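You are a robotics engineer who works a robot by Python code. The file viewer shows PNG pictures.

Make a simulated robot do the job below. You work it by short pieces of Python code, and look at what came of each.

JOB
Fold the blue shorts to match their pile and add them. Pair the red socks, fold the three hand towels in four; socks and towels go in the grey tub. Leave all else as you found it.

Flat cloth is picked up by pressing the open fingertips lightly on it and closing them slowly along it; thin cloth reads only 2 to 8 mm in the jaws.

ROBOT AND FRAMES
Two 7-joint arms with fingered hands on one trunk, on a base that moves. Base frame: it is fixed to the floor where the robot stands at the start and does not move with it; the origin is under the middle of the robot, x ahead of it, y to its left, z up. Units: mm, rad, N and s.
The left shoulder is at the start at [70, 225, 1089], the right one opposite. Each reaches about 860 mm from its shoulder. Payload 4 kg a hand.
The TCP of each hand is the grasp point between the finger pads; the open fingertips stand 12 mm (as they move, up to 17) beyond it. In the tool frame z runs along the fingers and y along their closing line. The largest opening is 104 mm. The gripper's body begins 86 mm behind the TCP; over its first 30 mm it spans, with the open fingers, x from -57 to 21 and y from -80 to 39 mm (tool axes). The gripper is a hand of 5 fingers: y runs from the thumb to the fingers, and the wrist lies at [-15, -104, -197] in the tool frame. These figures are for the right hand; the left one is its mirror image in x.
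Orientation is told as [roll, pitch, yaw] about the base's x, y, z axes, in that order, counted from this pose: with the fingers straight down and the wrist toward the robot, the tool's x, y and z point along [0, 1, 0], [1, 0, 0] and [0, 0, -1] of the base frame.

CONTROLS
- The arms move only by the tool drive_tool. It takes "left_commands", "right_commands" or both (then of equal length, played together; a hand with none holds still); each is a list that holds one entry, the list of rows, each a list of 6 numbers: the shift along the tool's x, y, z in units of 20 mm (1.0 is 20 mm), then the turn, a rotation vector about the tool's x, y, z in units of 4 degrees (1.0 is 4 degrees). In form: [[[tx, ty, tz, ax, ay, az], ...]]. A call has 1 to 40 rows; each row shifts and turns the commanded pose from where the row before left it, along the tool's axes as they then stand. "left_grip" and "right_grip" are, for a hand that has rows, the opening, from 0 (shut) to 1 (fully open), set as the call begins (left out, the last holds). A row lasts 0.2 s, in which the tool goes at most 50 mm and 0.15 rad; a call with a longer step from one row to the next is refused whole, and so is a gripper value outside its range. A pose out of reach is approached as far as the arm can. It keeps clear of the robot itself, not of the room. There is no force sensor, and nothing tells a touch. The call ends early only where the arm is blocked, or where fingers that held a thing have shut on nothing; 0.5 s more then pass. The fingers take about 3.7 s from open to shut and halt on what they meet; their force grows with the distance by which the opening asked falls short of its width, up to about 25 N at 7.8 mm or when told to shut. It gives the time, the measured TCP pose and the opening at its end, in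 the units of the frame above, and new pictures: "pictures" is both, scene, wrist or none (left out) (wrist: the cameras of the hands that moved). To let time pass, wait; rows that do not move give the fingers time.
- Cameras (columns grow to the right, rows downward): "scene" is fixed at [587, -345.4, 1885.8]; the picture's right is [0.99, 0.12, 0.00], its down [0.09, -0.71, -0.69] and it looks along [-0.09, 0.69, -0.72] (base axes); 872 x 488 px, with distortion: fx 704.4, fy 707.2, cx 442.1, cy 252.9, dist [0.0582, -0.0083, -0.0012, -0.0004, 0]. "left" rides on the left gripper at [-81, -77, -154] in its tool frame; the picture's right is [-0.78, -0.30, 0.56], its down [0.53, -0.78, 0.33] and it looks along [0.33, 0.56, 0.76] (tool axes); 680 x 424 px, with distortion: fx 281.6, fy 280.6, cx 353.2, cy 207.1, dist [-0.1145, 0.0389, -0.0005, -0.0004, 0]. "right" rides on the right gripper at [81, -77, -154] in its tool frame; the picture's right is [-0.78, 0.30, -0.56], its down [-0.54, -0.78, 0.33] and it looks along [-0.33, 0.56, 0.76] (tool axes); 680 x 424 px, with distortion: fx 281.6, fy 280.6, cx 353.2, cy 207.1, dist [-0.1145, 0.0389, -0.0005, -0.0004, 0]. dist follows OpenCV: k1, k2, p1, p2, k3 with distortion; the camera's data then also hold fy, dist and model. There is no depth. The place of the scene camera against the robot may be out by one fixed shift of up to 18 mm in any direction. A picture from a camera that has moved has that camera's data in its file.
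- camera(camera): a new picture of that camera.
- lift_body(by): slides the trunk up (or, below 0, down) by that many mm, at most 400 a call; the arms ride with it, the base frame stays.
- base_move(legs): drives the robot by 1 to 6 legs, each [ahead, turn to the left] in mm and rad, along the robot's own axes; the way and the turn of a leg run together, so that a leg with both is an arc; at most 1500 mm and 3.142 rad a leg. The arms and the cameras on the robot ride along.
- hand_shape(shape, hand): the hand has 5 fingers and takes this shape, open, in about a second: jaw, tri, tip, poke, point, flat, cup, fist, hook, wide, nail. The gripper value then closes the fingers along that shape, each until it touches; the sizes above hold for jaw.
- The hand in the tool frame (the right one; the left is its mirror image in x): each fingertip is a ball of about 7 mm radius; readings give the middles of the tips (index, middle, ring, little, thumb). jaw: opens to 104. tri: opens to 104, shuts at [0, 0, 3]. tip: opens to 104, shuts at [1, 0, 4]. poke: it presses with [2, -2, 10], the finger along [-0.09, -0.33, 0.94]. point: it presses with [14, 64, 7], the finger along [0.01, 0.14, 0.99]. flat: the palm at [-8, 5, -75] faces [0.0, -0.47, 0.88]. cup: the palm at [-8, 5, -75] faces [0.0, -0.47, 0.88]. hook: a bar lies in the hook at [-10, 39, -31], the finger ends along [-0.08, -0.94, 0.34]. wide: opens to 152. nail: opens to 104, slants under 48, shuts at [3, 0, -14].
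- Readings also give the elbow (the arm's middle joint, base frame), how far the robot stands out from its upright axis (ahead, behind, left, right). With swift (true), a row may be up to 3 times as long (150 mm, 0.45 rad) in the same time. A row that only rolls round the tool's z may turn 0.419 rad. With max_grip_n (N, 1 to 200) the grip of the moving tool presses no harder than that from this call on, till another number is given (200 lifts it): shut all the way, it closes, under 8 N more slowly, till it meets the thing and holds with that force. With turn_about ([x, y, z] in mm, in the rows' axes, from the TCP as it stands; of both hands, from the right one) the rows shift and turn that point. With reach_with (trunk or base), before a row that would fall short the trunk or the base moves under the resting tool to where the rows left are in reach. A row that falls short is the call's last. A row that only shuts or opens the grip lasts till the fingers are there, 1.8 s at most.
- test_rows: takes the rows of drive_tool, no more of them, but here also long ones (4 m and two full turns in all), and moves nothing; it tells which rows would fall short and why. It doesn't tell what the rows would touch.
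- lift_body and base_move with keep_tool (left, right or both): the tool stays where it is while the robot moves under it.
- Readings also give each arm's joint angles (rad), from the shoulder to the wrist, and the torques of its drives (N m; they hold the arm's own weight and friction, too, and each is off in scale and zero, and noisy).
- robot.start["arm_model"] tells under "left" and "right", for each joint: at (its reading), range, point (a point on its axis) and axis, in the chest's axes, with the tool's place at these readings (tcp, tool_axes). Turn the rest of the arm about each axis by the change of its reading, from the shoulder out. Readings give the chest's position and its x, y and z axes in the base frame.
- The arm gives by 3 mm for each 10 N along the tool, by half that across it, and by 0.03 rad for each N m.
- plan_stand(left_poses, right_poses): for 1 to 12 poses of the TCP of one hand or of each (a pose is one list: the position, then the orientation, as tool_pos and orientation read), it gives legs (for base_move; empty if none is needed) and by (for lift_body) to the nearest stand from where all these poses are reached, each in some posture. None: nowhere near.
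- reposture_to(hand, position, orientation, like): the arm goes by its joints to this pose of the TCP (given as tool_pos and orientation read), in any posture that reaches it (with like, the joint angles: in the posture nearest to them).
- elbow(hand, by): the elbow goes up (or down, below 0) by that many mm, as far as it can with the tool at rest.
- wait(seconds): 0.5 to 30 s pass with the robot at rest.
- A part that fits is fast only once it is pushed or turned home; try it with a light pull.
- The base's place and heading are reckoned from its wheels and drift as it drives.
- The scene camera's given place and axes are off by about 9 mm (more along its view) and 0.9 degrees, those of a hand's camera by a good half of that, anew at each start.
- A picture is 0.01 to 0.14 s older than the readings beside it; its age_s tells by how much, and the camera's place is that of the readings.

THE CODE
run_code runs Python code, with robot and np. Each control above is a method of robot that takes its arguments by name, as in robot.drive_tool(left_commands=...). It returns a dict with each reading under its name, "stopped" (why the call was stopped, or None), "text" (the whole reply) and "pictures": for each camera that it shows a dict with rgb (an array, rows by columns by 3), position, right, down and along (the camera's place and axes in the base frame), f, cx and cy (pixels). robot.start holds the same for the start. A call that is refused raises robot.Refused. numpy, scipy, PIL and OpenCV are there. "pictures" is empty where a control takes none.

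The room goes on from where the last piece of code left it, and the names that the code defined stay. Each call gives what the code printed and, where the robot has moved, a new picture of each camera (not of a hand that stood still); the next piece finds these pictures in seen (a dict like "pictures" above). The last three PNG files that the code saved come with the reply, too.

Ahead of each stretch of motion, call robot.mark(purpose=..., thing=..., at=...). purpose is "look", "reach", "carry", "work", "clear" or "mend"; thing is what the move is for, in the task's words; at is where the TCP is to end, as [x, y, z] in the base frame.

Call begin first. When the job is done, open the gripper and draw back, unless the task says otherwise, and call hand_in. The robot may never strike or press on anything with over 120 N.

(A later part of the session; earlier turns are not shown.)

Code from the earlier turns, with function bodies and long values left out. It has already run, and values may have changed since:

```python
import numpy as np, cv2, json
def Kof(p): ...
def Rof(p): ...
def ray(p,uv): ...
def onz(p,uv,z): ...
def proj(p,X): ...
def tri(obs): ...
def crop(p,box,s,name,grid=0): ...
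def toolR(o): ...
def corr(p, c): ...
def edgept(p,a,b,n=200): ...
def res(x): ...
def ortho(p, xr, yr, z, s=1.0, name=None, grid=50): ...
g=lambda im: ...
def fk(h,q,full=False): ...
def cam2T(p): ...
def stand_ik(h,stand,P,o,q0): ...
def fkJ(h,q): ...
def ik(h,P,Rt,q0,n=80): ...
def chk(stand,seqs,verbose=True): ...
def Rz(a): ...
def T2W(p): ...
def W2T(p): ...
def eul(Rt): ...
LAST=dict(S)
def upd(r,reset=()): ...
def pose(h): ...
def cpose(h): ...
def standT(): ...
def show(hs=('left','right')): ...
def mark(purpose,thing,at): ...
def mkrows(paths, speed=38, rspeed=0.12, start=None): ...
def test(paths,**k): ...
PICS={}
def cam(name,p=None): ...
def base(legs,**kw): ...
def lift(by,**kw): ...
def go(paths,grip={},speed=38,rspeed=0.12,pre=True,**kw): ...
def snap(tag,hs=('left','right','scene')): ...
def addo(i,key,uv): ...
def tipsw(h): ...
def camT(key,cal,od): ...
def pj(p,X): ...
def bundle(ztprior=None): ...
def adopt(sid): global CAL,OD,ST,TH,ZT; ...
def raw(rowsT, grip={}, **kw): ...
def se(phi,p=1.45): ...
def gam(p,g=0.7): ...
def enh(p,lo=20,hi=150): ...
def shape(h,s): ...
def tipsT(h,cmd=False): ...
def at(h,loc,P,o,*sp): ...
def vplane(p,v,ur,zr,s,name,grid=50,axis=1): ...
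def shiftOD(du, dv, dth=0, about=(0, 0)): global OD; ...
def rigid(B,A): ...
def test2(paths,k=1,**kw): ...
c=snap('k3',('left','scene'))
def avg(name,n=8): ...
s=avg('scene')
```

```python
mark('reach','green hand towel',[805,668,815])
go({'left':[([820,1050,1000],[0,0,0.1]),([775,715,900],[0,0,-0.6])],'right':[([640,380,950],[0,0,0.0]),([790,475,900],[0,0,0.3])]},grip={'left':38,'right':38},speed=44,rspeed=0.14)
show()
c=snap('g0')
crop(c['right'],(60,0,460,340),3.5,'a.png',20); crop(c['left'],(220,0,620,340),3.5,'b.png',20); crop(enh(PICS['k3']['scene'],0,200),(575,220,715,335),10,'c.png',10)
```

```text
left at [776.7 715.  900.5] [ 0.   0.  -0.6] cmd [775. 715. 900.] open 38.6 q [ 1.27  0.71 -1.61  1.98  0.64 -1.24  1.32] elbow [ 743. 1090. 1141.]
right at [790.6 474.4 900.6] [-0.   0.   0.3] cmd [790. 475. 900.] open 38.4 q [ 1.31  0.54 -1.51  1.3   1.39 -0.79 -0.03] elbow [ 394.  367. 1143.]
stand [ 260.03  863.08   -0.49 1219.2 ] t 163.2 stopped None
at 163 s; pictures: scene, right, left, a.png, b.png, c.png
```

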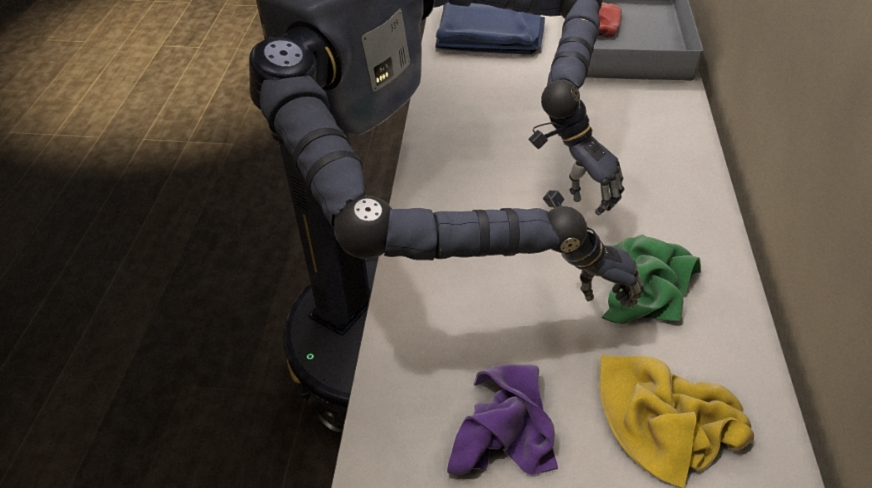

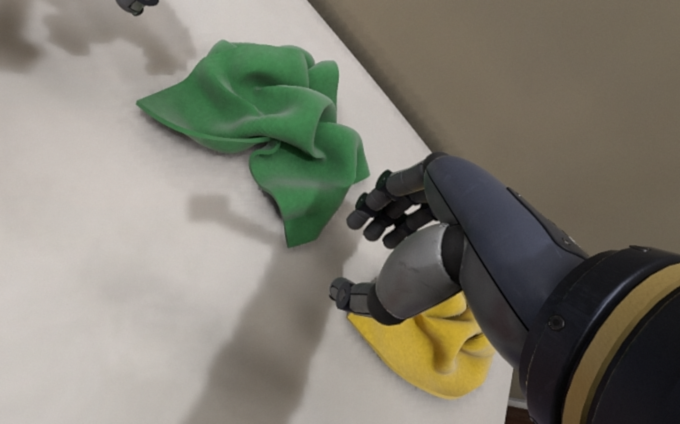

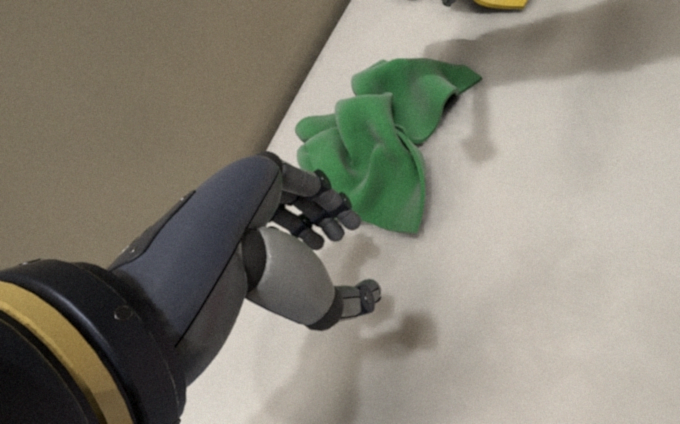

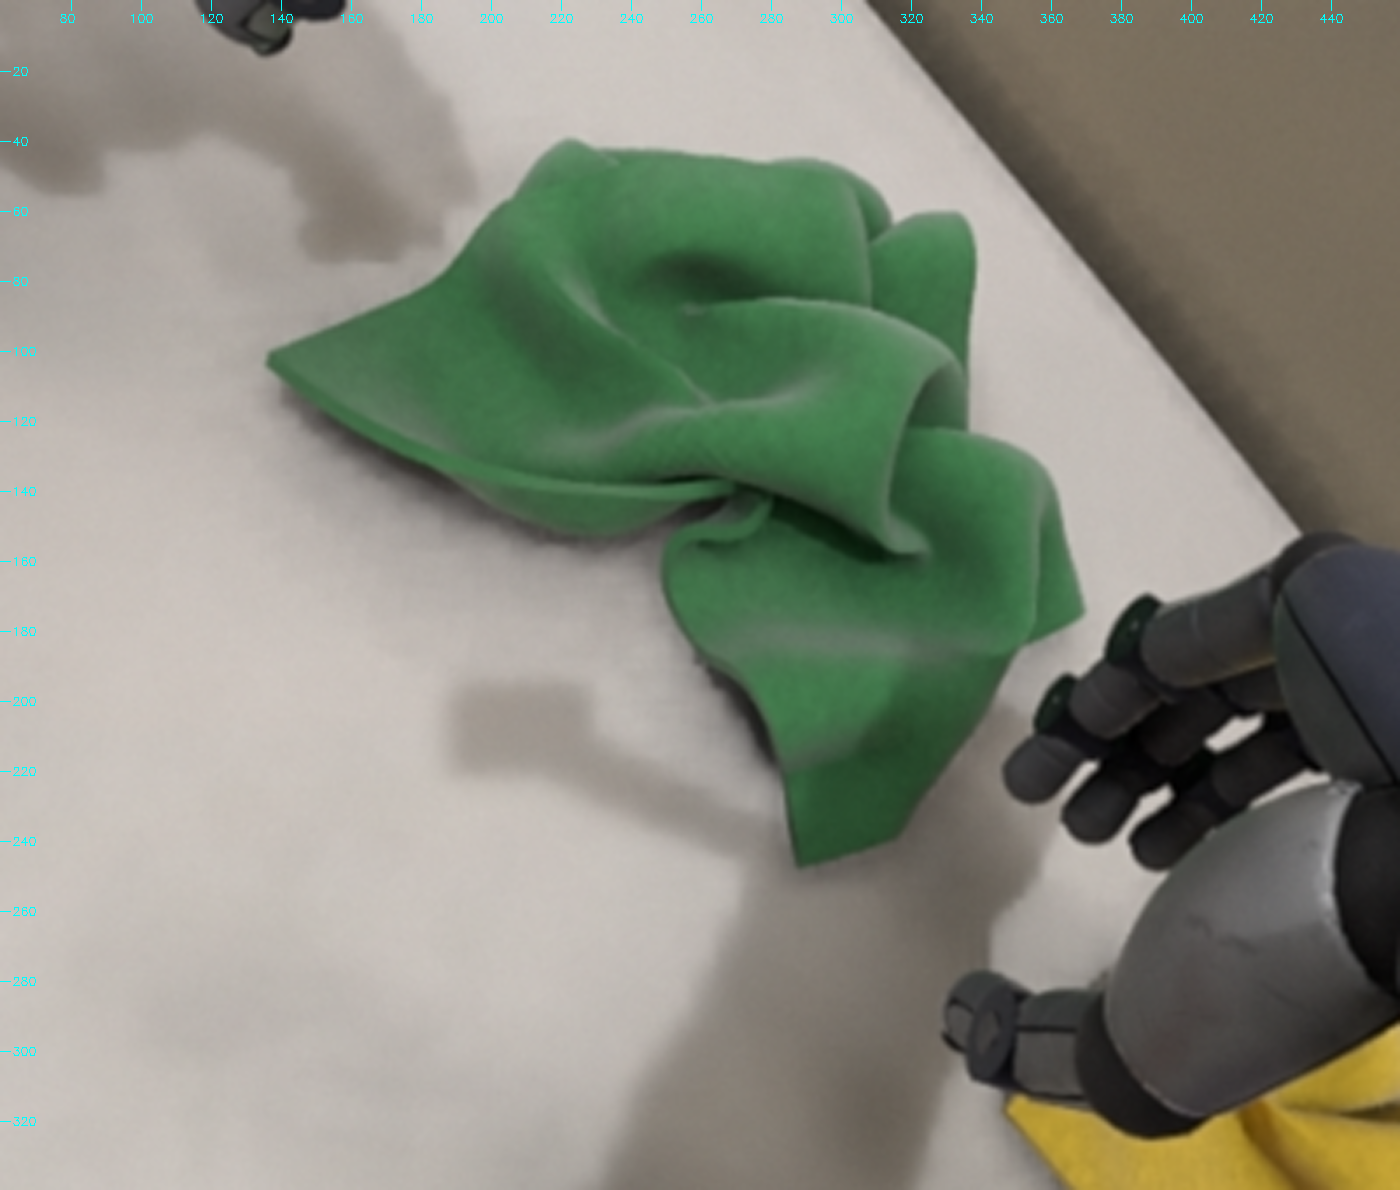

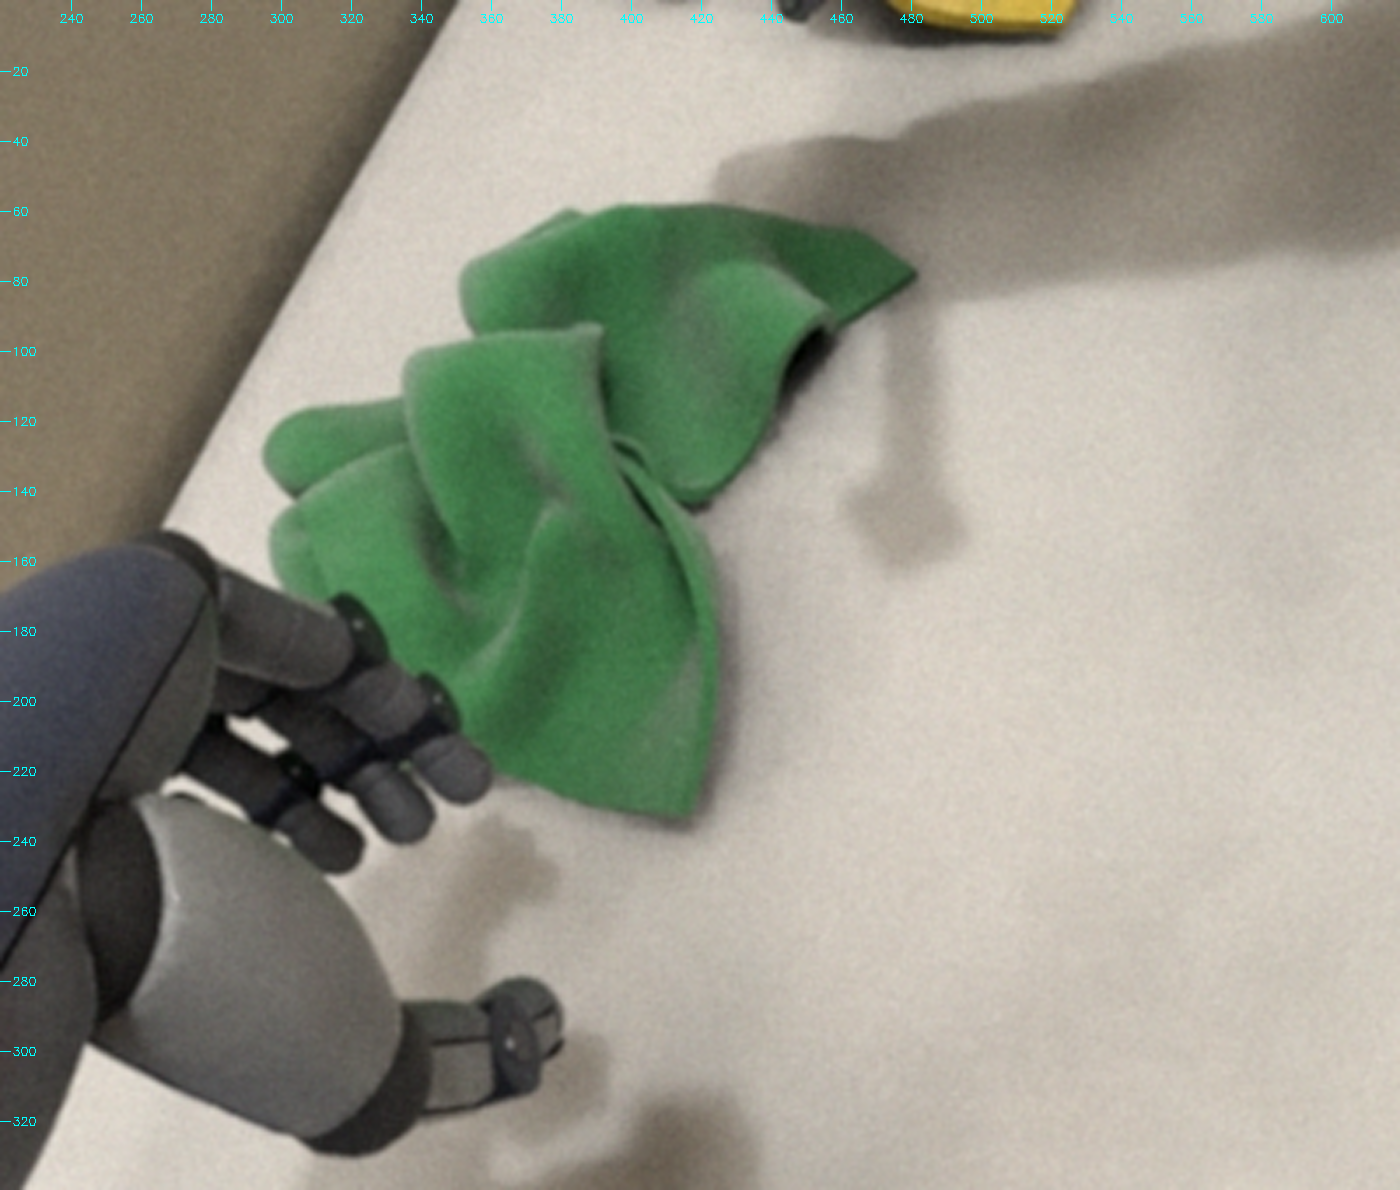

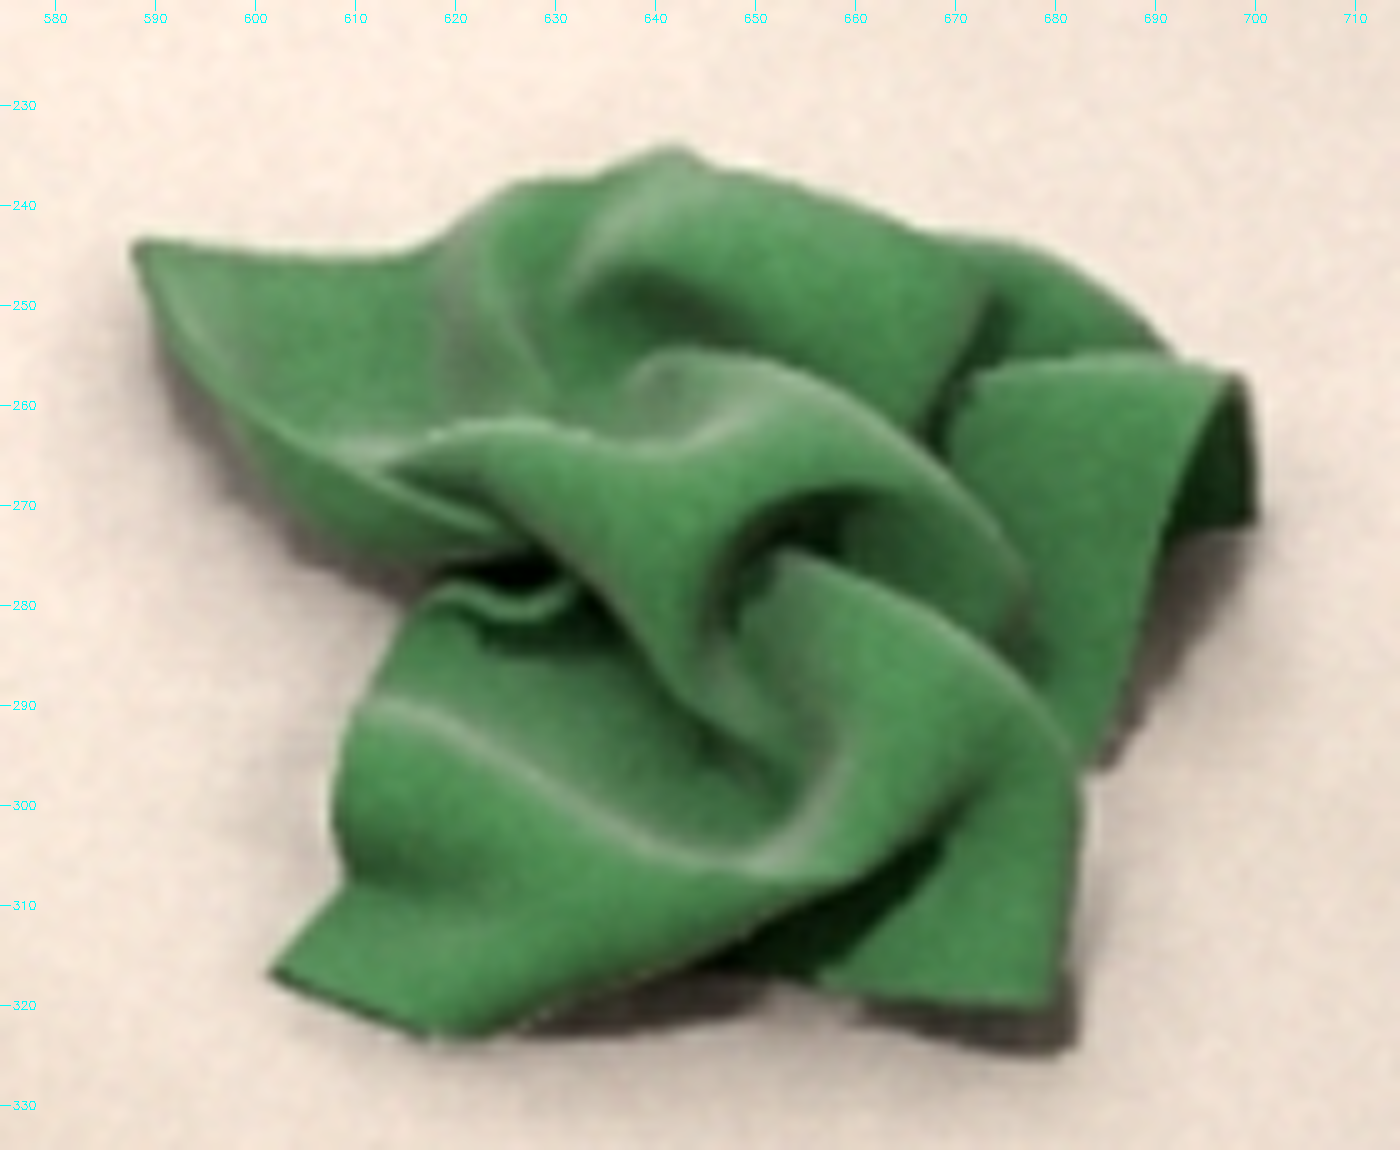

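```python
s=PICS['k3']['scene']; Rc,Lc=c['right'],c['left']
G1=tri([(Rc,(136,102)),(Lc,(418,233)),(s,(588,243.5))]); G2=tri([(Rc,(287.5,247)),(Lc,(481.5,77.5)),(s,(601.5,316.5))]); G2b=tri([(Rc,(315.5,239)),(Lc,(466,66)),(s,(617,323.5))])
print(G1,G2,G2b)
print(tri([(Rc,(185,133)),(Lc,(422,185))]),tri([(Rc,(272,140)),(Lc,(397,128))]),tri([(Rc,(251,160)),(Lc,(418,142))]),tri([(Rc,(283,220)),(Lc,(458,93))]),tri([(Rc,(369,174)),(s,(679,320))]))
ortho(Rc,(740,1000),(430,740),806,4,'a.png',20);
```

```text
(array([787.08, 678.93, 815.46]), [1.5279157062220243, 1.976085567678548, 0.649333320845677]) (array([805.97, 497.33, 800.87]), [0.7110576835390748, 0.6077399911003719, 0.8848541757929453]) (array([833.47, 482.  , 800.6 ]), [2.098568345148608, 2.126223149245713, 0.09204189105582232])
(array([801.06, 635.4 , 820.11]), [0.665703425885772, 0.6657034258856523]) (array([858.48, 586.51, 827.58]), [1.642702324538053, 1.6427023245381138]) (array([840.89, 587.01, 803.79]), [0.5689313262903974, 0.5689313262906152]) (array([822.45, 520.46, 803.16]), [0.39711072448606255, 0.39711072448595736]) (array([947.67, 488.86, 815.02]), [0.8672151970796421, 0.8672151970798596])
at 163 s; pictures: a.png
```

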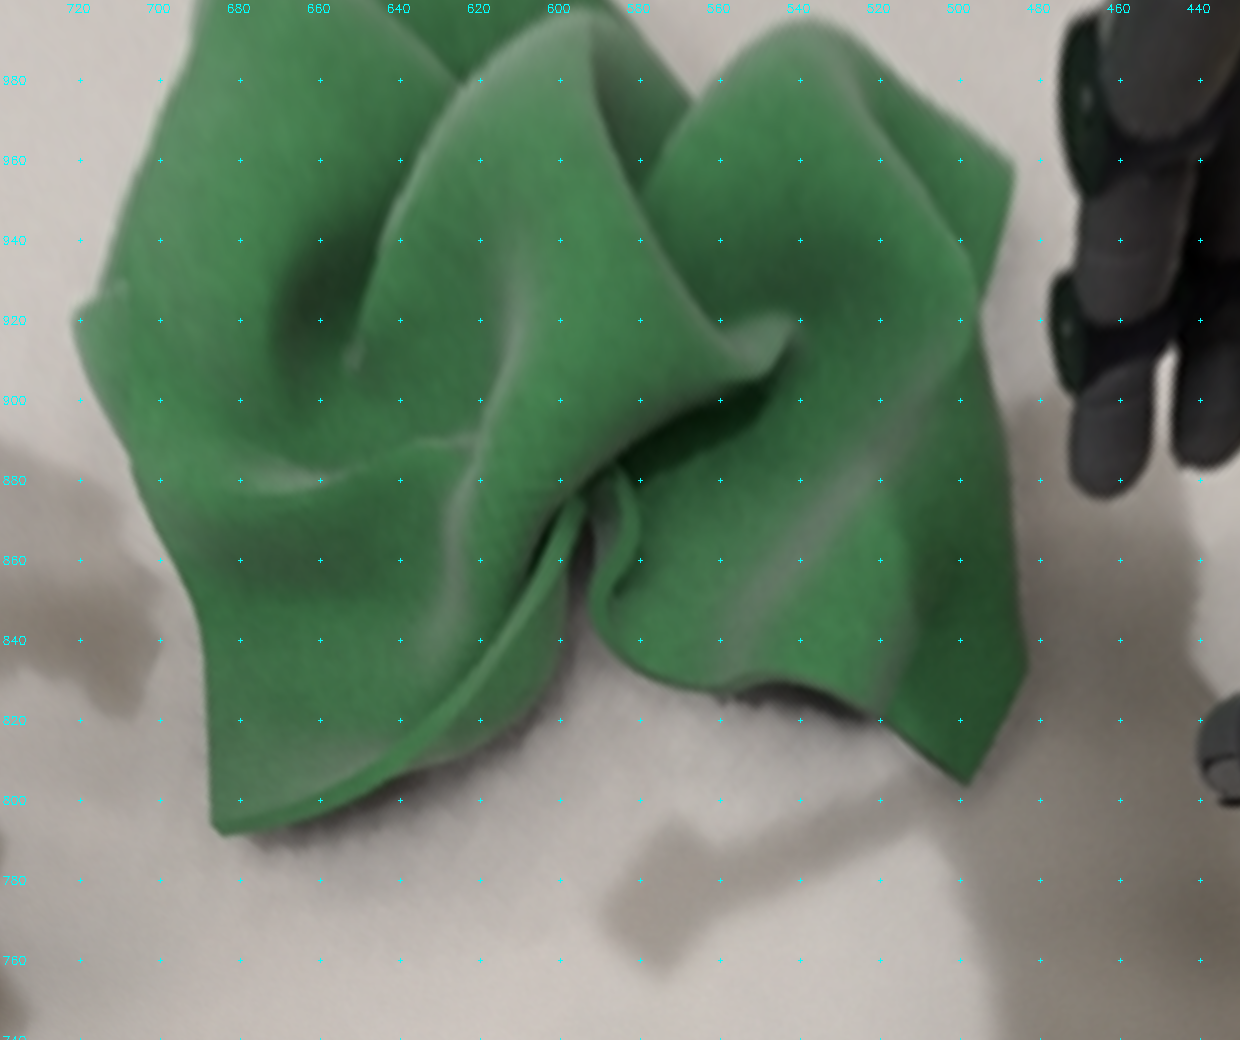

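```python
gL=[802,666]; gR=[832,505]
go({'left':[([*gL,845],[0,0,-0.7],25),([*gL,822],None,15),([*gL,809.5],None,6)],'right':[([*gR,845],[0,0,0.3],25),([*gR,822],None,15),([*gR,809],None,6)]},grip={'left':38,'right':33})
show()
mark('work','green hand towel',[740,745,930])
raw({'left':[[0,0,0]]*7,'right':[[0,0,0]]*7},grip={'left':0,'right':0})
print(LAST['left_fingertips'],LAST['right_fingertips'])
go({'left':[([800,672,850],None,12),([790,735,930],[0,0,-0.6],25)],'right':[([826,507,850],None,12),([770,530,930],[0,0,0.2],25)]})
show(); print(LAST['left_fingertips'],LAST['right_fingertips'])
```

```text
left at [804.  666.  814.1] [ 0.   -0.01 -0.7 ] cmd [802.  666.  809.5] open 38.9 q [ 1.14  0.55 -1.64  1.63  0.54 -0.98  1.21] elbow [ 734. 1043. 1097.]
right at [833.6 505.1 814.8] [-0.   -0.01  0.3 ] cmd [832. 505. 809.] open 32.0 q [ 1.18  0.3  -1.52  0.94  1.4  -0.65 -0.18] elbow [ 441.  426. 1098.]
stand [ 260.03  863.08   -0.49 1220.3 ] t 165.3 stopped None
[[-7.2, 4.0, 4.5], [10.0, 6.2, 4.1], [27.8, -0.2, 0.3], [43.3, 2.7, -11.8], [0.2, -12.1, 4.2]] [[5.5, 2.7, 3.9], [-9.3, 5.5, 2.8], [-28.4, 0.8, 0.8], [-43.2, 0.9, -12.1], [-0.1, -8.7, 2.7]]
left at [791.4 735.4 930.9] [-0.  -0.  -0.6] cmd [790. 735. 930.] open 0.0 q [ 1.32  0.79 -1.57  2.02  0.72 -1.23  1.25] elbow [ 740. 1115. 1159.]
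right at [770.3 528.7 931.5] [0.  0.  0.2] cmd [770. 530. 930.] open 0.0 q [ 1.36  0.56 -1.55  1.55  1.15 -0.87  0.41] elbow [ 392.  361. 1161.]
stand [ 260.03  863.08   -0.49 1219.6 ] t 170.9 stopped None
[[-7.2, 4.0, 4.5], [9.3, 7.6, 3.3], [27.8, -0.2, 0.3], [43.3, 2.7, -11.8], [0.2, -11.1, 3.9]] [[5.7, -0.4, 2.8], [-12.0, 6.4, 4.1], [-28.2, -0.1, 0.7], [-43.2, 0.9, -12.1], [0.0, -6.4, 2.3]]
at 171 s; pictures: scene, right, left
```

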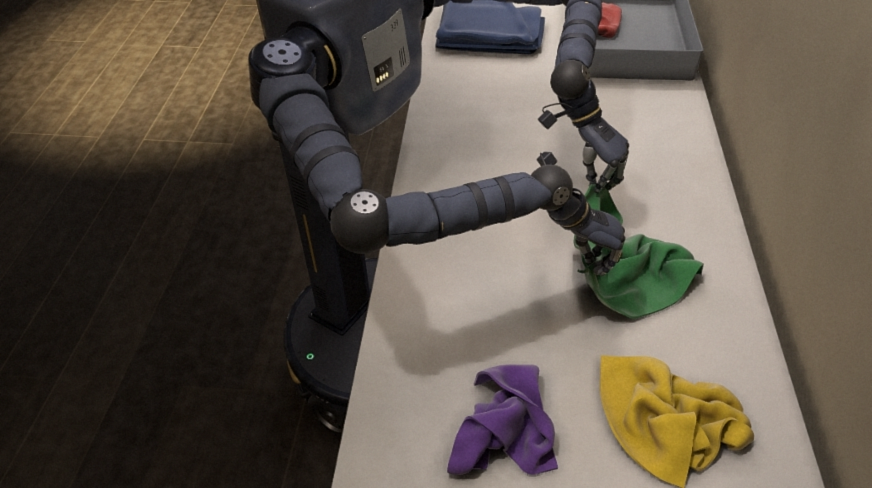

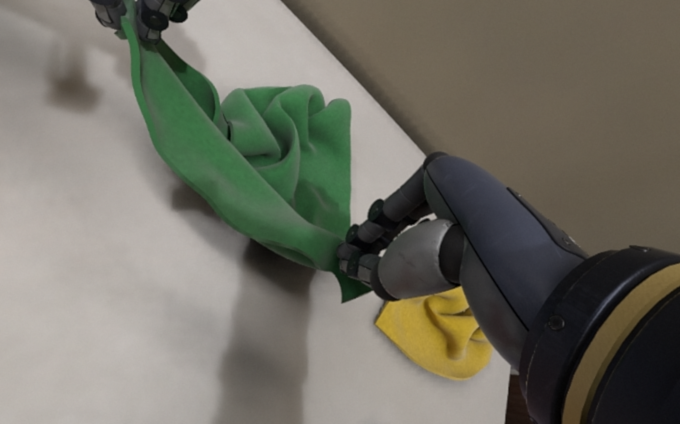

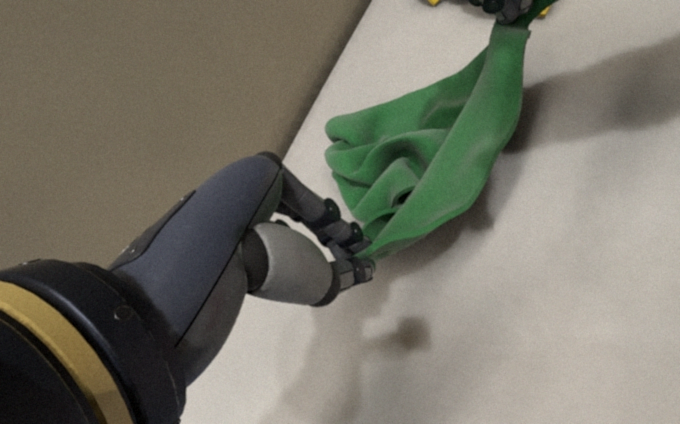

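```python
PSI=-0.3; fv=np.array([np.cos(PSI),np.sin(PSI),0]); lv=np.array([-np.sin(PSI),np.cos(PSI),0]); C0=np.array([260,863,0])+60*lv
def Wp(d,l,z): return C0+d*fv+l*lv+[0,0,z]
def Wi(P): q=np.array(P)-C0; return np.array([q@fv,q@lv,P[2]])
mark('work','green hand towel',Wp(500,-117,1140))
go({'left':[(Wp(530,60,1040),[0,0,PSI-0.35]),(Wp(500,117,1140),[0,0,PSI-0.35])],'right':[(Wp(560,-160,1040),[0,0,PSI+0.4]),(Wp(500,-117,1140),[0,0,PSI+0.35])]},speed=32)
show(); print(LAST['left_fingertips'],LAST['right_fingertips'])
c=snap('g1')
```

```text
left at [ 791.9  884.1 1140.9] [-0.    0.   -0.65] cmd [ 790.   884.3 1140. ] open 0.0 q [ 1.72  1.27 -1.3   2.21  1.4  -1.42  0.79] elbow [ 672. 1252. 1241.]
right at [ 721.3  660.7 1140.6] [-0.   -0.    0.05] cmd [ 720.8  660.8 1140. ] open 0.0 q [ 1.74  0.39 -1.39  1.84  1.27 -1.38  0.95] elbow [ 437.  396. 1275.]
stand [ 260.03  863.08   -0.49 1217.8 ] t 173.8 stopped None
[[-7.2, 4.0, 4.5], [9.3, 7.6, 3.3], [27.8, -0.2, 0.3], [43.3, 2.7, -11.8], [0.2, -11.1, 3.9]] [[5.7, -0.4, 2.8], [-12.0, 6.4, 4.1], [-28.2, -0.1, 0.7], [-43.2, 0.9, -12.1], [0.0, -6.4, 2.3]]
at 174 s; pictures: scene, right, left
```

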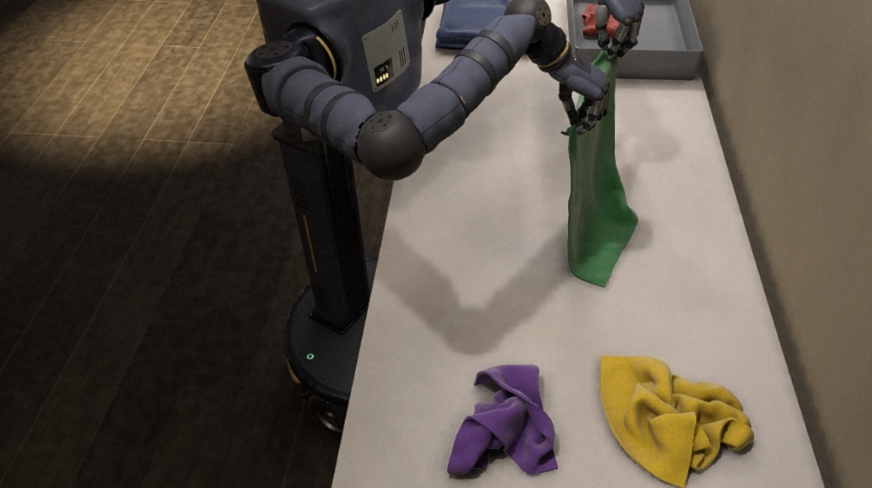

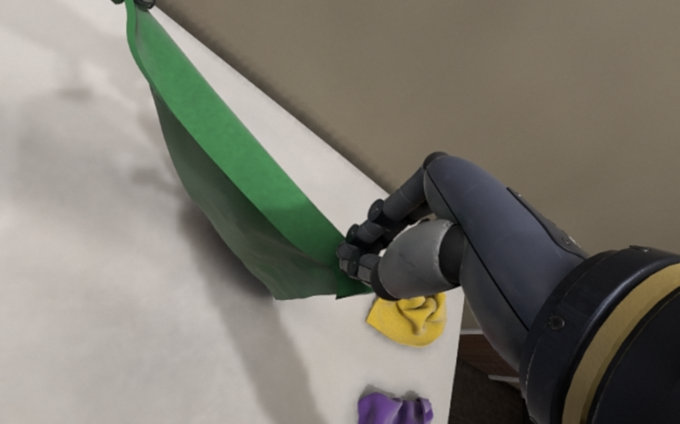

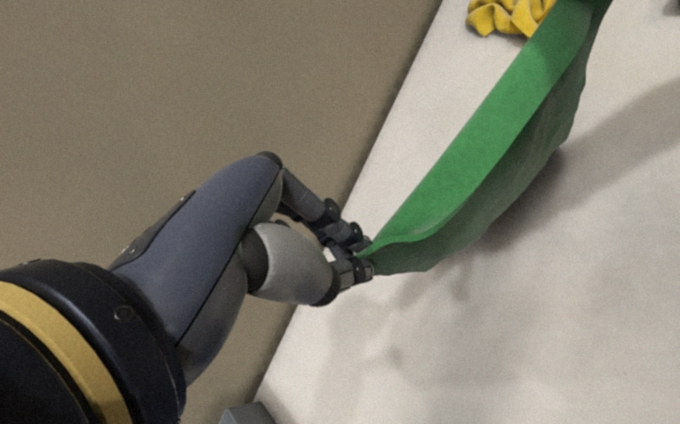

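```python
s=c['scene']; crop(enh(s,0,200),(540,40,670,300),5,'a.png',10)
for uv in((605,286),(638,222),(580,279),(570,262),(627,203)): P=onz(s,uv,802); print(uv,P.round(),Wi(P).round())
crop(c['right'],(90,0,420,320),3.5,'b.png',20);crop(c['left'],(320,0,640,300),3.5,'c.png',20)
```

```text
(605, 286) [817. 575. 802.] [ 618. -171.  802.]
(638, 222) [902. 766. 802.] [642.  37. 802.]
(580, 279) [769. 590. 802.] [ 567. -171.  802.]
(570, 262) [750. 635. 802.] [ 536. -133.  802.]
(627, 203) [884. 826. 802.] [607.  89. 802.]
at 174 s; pictures: a.png, b.png, c.png
```

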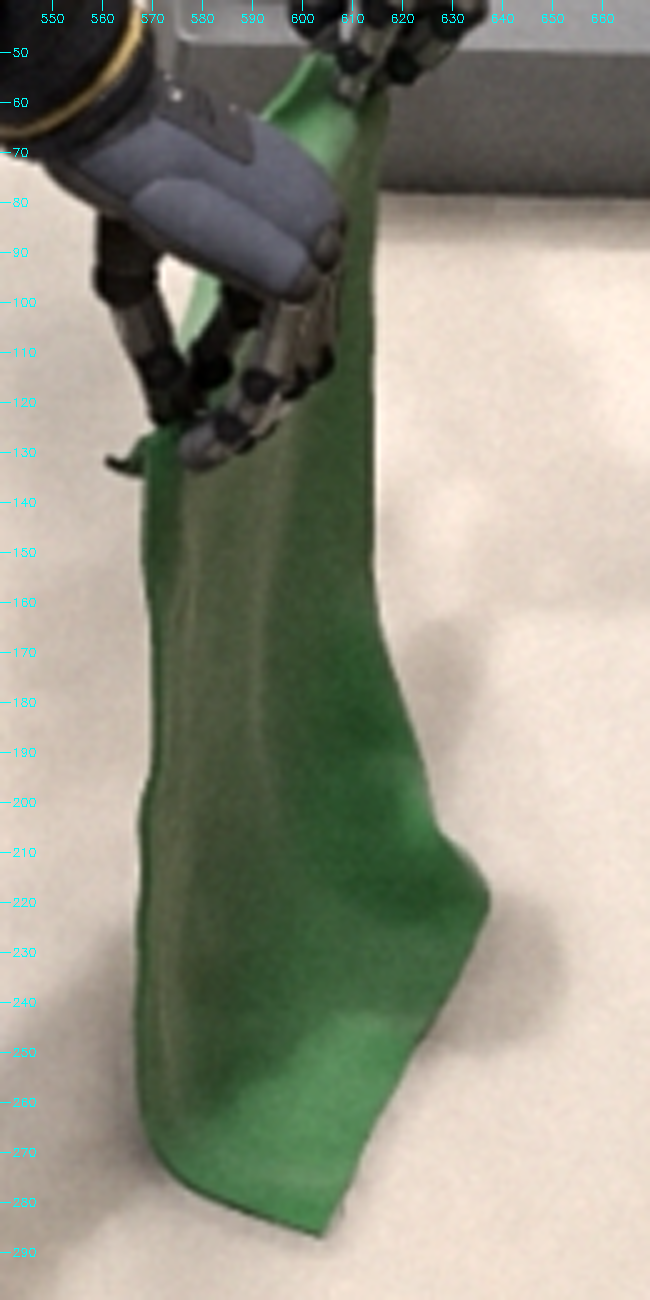

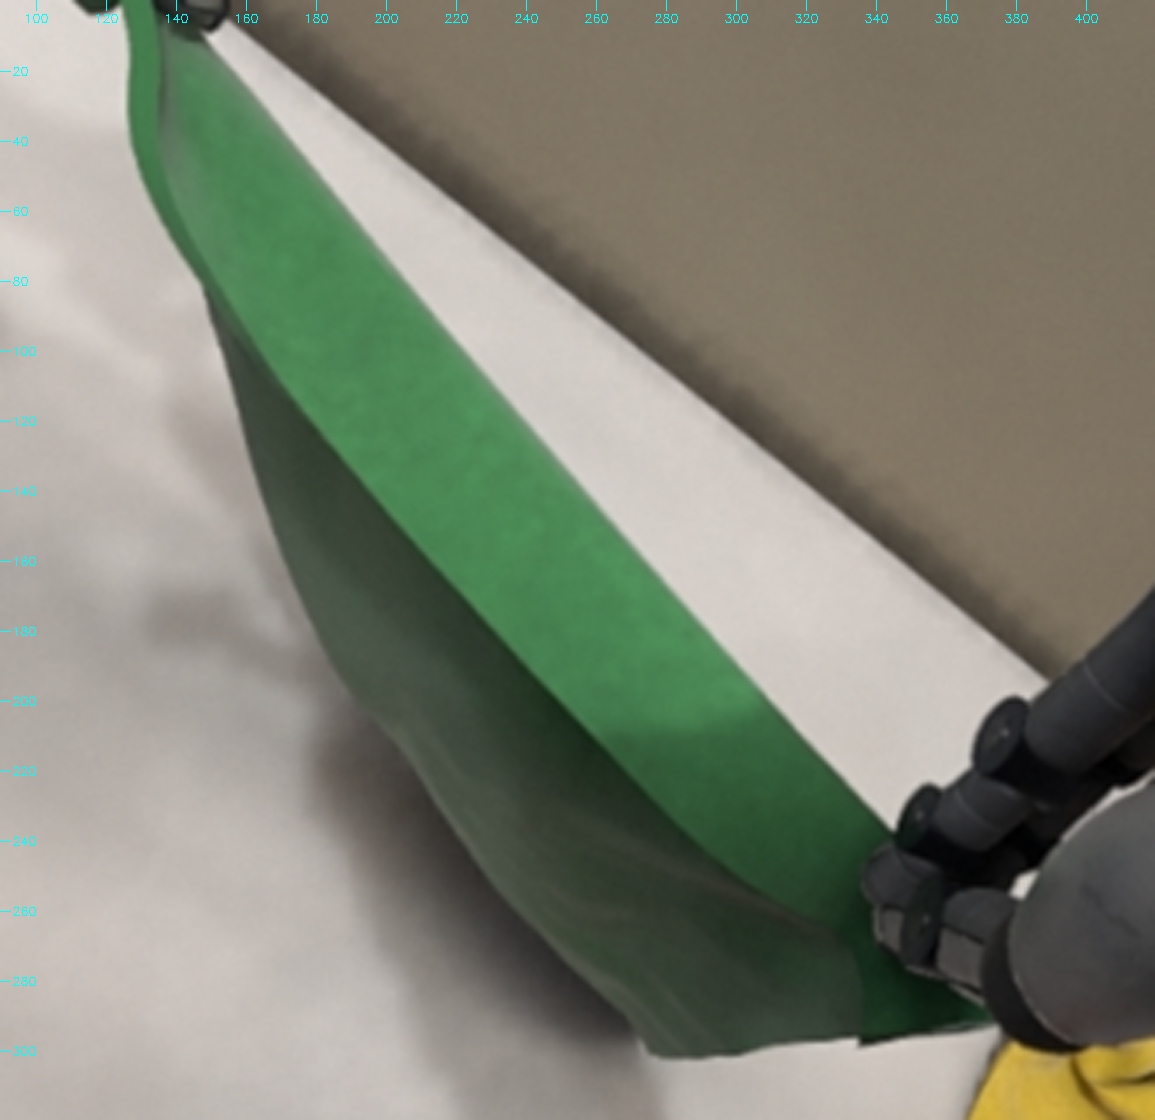

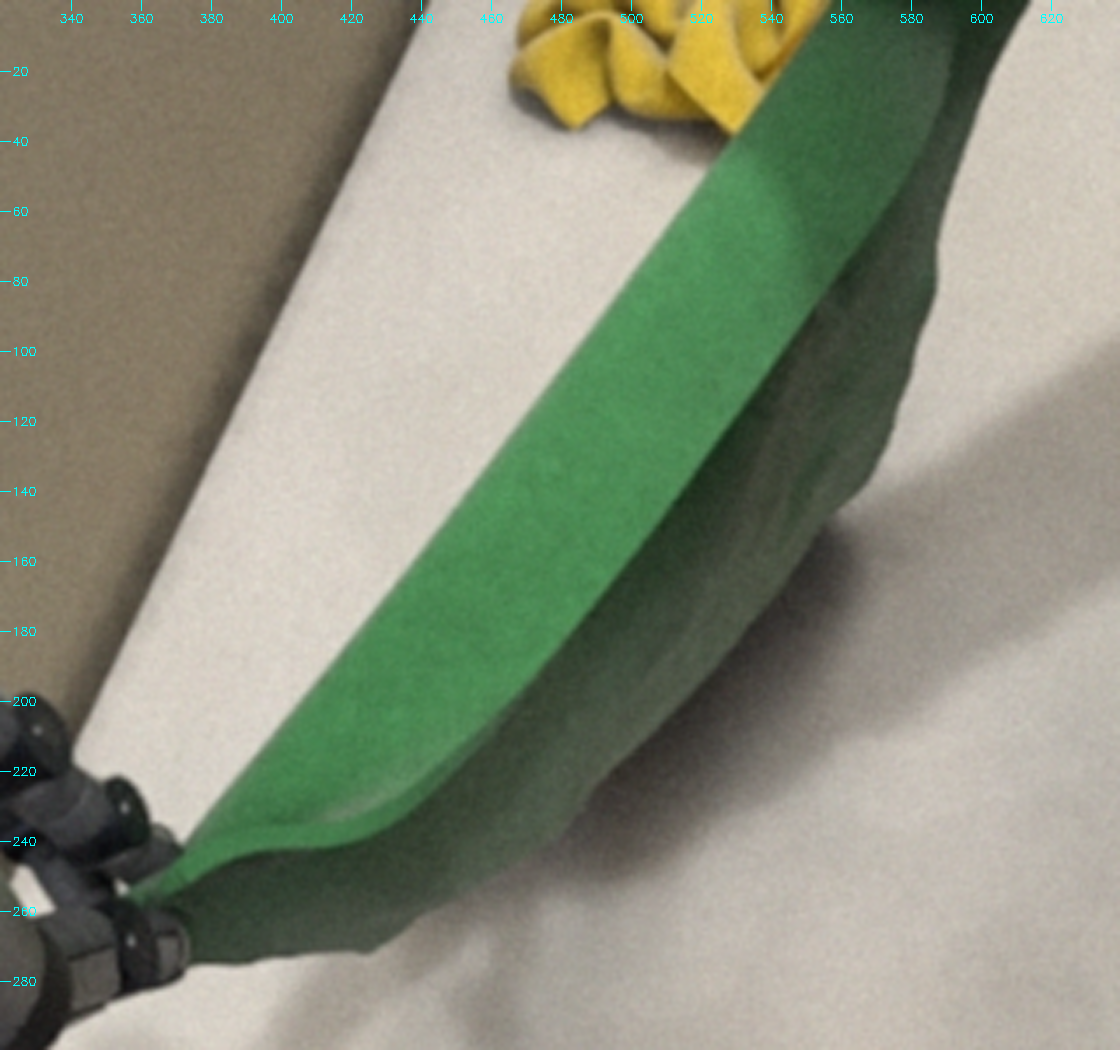

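```python
def setwork(psi,off,base_=None):
    global PSI,fv,lv,C0
    PSI=psi; fv=np.array([np.cos(PSI),np.sin(PSI),0]); lv=np.array([-np.sin(PSI),np.cos(PSI),0]); b=standT()[:2] if base_ is None else base_; C0=np.r_[b,0]+off*lv
setwork(-0.49,100)
mark('work','green hand towel',Wp(770,-117,1275))
lift(60)
go({'left':[(Wp(600,110,1270),[0,-.3,PSI-0.3]),(Wp(770,117,1280),[0,-.5,PSI-0.25])],'right':[(Wp(600,-124,1270),[0,-.3,PSI+0.35]),(Wp(770,-117,1280),[0,-.5,PSI+0.3])]},speed=32)
show(); print(LAST['left_fingertips'],LAST['right_fingertips'])
c=snap('g2')
```

```text
left at [1040.3  693.4 1282. ] [-0.   -0.5  -0.74] cmd [1041.5  692.2 1280. ] open 0.0 q [ 1.65  0.68 -1.29  1.26  1.12 -0.82  0.43] elbow [ 753. 1078. 1305.]
right at [ 930.   484.7 1280.3] [ 0.   -0.5  -0.19] cmd [ 931.4  485.7 1280. ] open 0.0 q [ 1.7   0.31 -1.39  1.16  0.9  -0.87  0.75] elbow [ 457.  414. 1325.]
stand [ 260.03  863.08   -0.49 1279.  ] t 179.6 stopped None
[[-7.4, 5.9, 5.0], [12.2, 8.1, 4.8], [27.8, -0.2, 0.3], [43.3, 2.7, -11.8], [0.4, -8.8, 3.6]] [[5.7, -0.4, 2.8], [-12.3, 6.6, 4.7], [-28.2, -0.1, 0.7], [-43.2, 0.9, -12.1], [-1.0, -5.3, 1.5]]
at 180 s; pictures: scene, right, left
```

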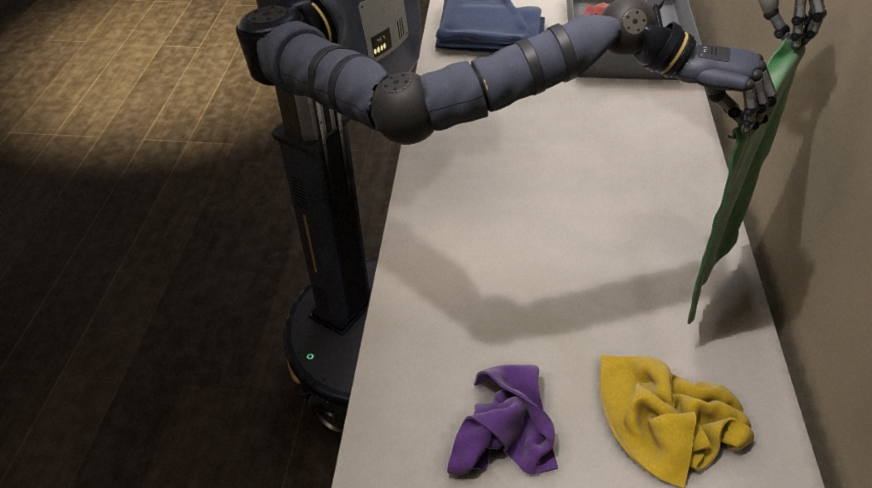

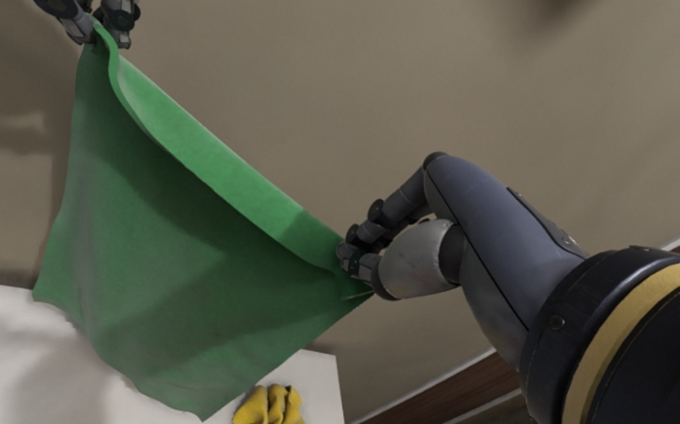

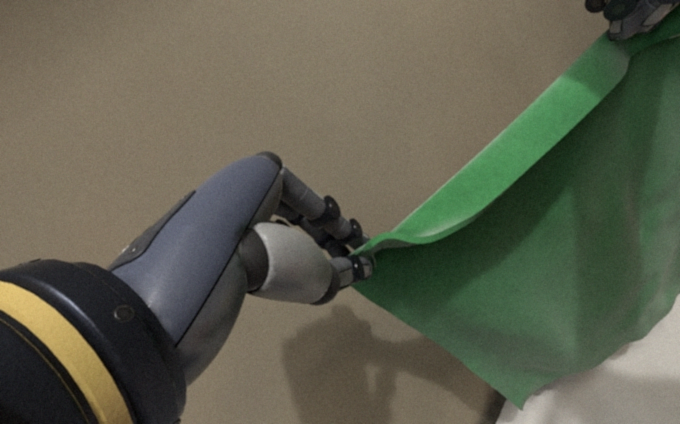

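```python
a=tri([(c['right'],(33,298)),(c['left'],(522,408))]); b=tri([(c['right'],(203,420)),(c['scene'],(690,323))]); print(a,Wi(a[0]),b,Wi(b[0]),np.linalg.norm(a[0]-b[0]))
```

```text
(array([1063.32,  692.72,  895.12]), [1.2478544516709464, 1.2478544516709715]) [788.95 127.73 895.12] (array([943.89, 435.39, 872.8 ]), [1.534721063790333, 1.5347210637906084]) [ 804.68 -155.52  872.8 ] 284.5665513997358
at 180 s; pictures: none, as the robot has not moved
```

```python
def pair(seq,hw,yl=-0.25,yr=0.3,lo=0):
    return {'left':[(Wp(d,hw+lo,z),[0,p,PSI+yl],sp) for d,z,p,sp in seq],'right':[(Wp(d,-hw+lo,z),[0,p,PSI+yr],sp) for d,z,p,sp in seq]}
pth=pair([(770,1235,-.5,25),(740,1190,-.5,25),(540,1010,-.35,30),(370,855,-.2,25),(322,817,-.12,14)],117,yl=-0.35)
mark('work','green hand towel',Wp(322,-117,817))
go(pth); show()
```

```text
left at [645.9 903.6 818.4] [ 0.   -0.12 -0.83] cmd [646.3 903.  817. ] open 0.0 q [ 0.4   1.21 -1.5   2.24 -0.36 -0.81  1.48] elbow [ 615. 1273. 1157.]
right at [535.8 697.2 817.9] [ 0.01 -0.12 -0.19] cmd [536.1 696.5 817. ] open 0.0 q [ 0.75  0.52 -1.88  2.13 -0.2  -1.43  1.62] elbow [ 321.  412. 1059.]
stand [ 260.03  863.08   -0.49 1280.1 ] t 186.9 stopped None
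at 187 s; pictures: scene, right, left
```

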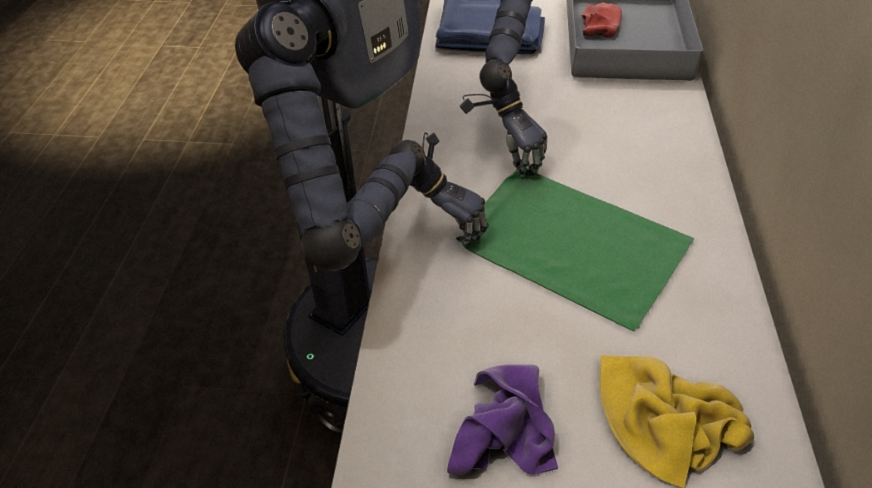

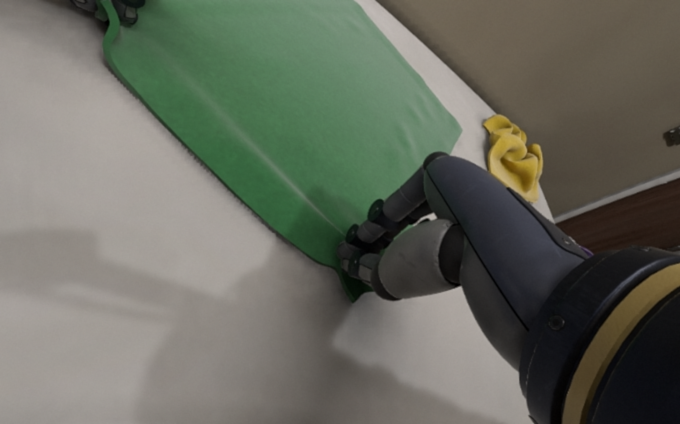

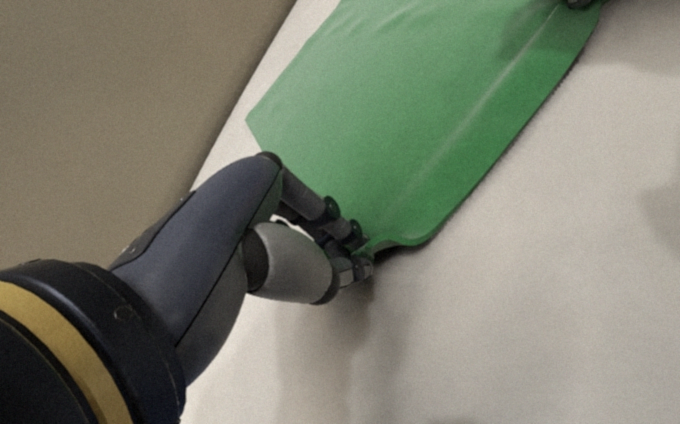

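```python
c=snap('g3',('scene',)); s=c['scene']; print([Wi(onz(s,uv,802)).round() for uv in((693,239),(635,330))])
mark('clear','green hand towel',Wp(310,-125,860))
dl=-(Rz(PSI-0.6)@[1,0,0]); dr=-(Rz(PSI+0.55)@[1,0,0])
raw({'left':[dl*3.5]*7+[dl*3+[0,0,5]],'right':[dr*2.3]*7+[dr*2+[0,0,5]]},grip={'left':32,'right':32})
pth={'left':[(Wp(305,135,845),None,15),(Wp(450,120,900),[0,0,PSI-0.9]),(Wp(675,-10,870),[0.1,0,PSI-1.4])],'right':[(Wp(310,-125,850),None,15),(Wp(330,-90,900),[0,0,PSI+0.8]),(Wp(335,-14,870),[0,0,PSI+1.5])]}
test2(pth)
for yl,rl in((-1.57,0),(-1.45,.1),(-1.3,.15)):
    test2({'left':[(Wp(305,135,845),None,15),(Wp(450,120,900),[0,0,PSI-0.9]),(Wp(675,-14,870),[rl,0,PSI+yl]),(Wp(675,-14,810),None)]})
```

```text
[array([730., 129., 802.]), array([ 720., -164.,  802.])]
15 rows: every row is in reach
17 rows: left hand would fall short: row 15, 16, 17 (row 15: the arm is stretched; short by 11.0 mm and 0.07 rad; the last pose is in reach with the trunk moved by -150.0 mm; with reach_with the robot looks for a place from which the rows are in reach)
17 rows: left hand would fall short: row 17 (row 17: joint 4 at its end (1 is at the shoulder); short by 17.0 mm and 0.0 rad; the last pose is in reach with the trunk moved by -50.0 mm; with reach_with the robot looks for a place from which the rows are in reach)
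17 rows: every row is in reach
at 189 s; pictures: scene, right, left
```

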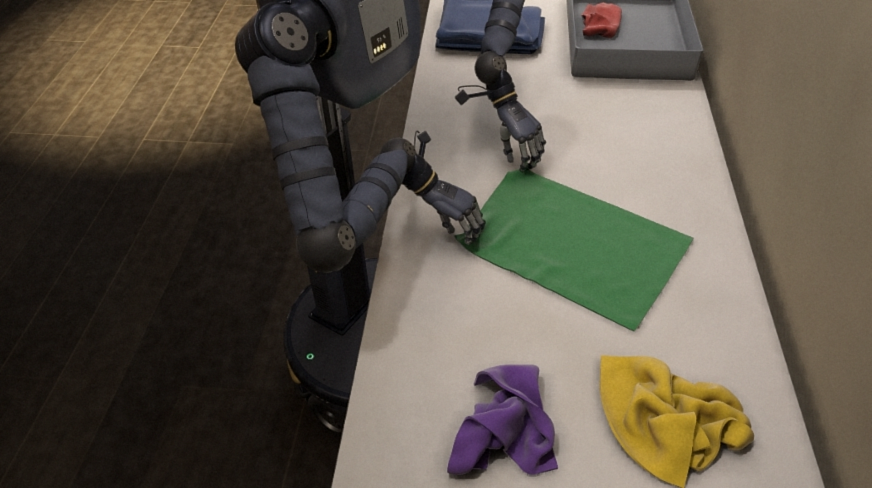

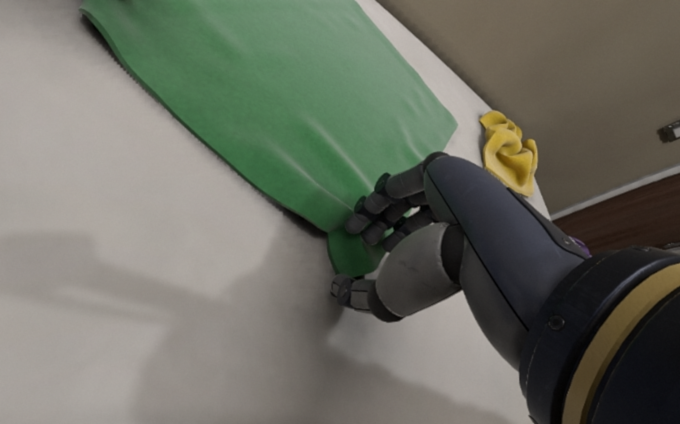

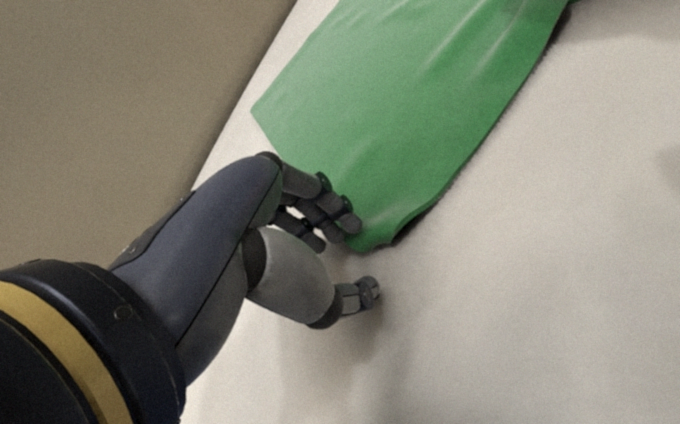

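```python
mark('reach','green hand towel',Wp(335,-16,870))
go({'left':[(Wp(308,135,842),None,15),(Wp(480,120,930),[0,0,PSI-0.9]),(Wp(680,-16,985),[0.03,0,PSI-1.5])],'right':[(Wp(312,-125,850),None,15),(Wp(335,-90,930),[0,0,PSI+0.8]),(Wp(345,-16,985),[0,0,PSI+1.55])]},grip={'left':44,'right':44})
lift(-115); show()
c=snap('g4')
def camW(p):
    q=dict(p); Rm=Rz(PSI).T; q['position']=Rm@(p['position']-C0)
    for k in('right','down','along'): q[k]=Rm@p[k]
    return q
for h,nm in(('scene','a.png'),('right','b.png'),('left','c.png')): ortho(camW(c[h]),(240,780),(-230,200),802,2.2,nm,25)
```

```text
left at [899.5 618.2 872.4] [ 0.03  0.   -1.99] cmd [899.5 618.2 872.4] open 43.7 q [ 1.37  0.23 -1.41  0.62  1.97 -1.21 -1.27] elbow [ 736.  932. 1103.]
right at [603.2 773.8 871.3] [ 0.   -0.    1.05] cmd [603.2 773.8 871.3] open 42.8 q [ 1.53  0.36 -1.85  2.06  1.23 -0.7   0.27] elbow [ 447.  398. 1146.]
stand [ 260.02  862.98   -0.49 1164.5 ] t 194.5 stopped None
at 194 s; pictures: scene, right, left, a.png, b.png, c.png
```

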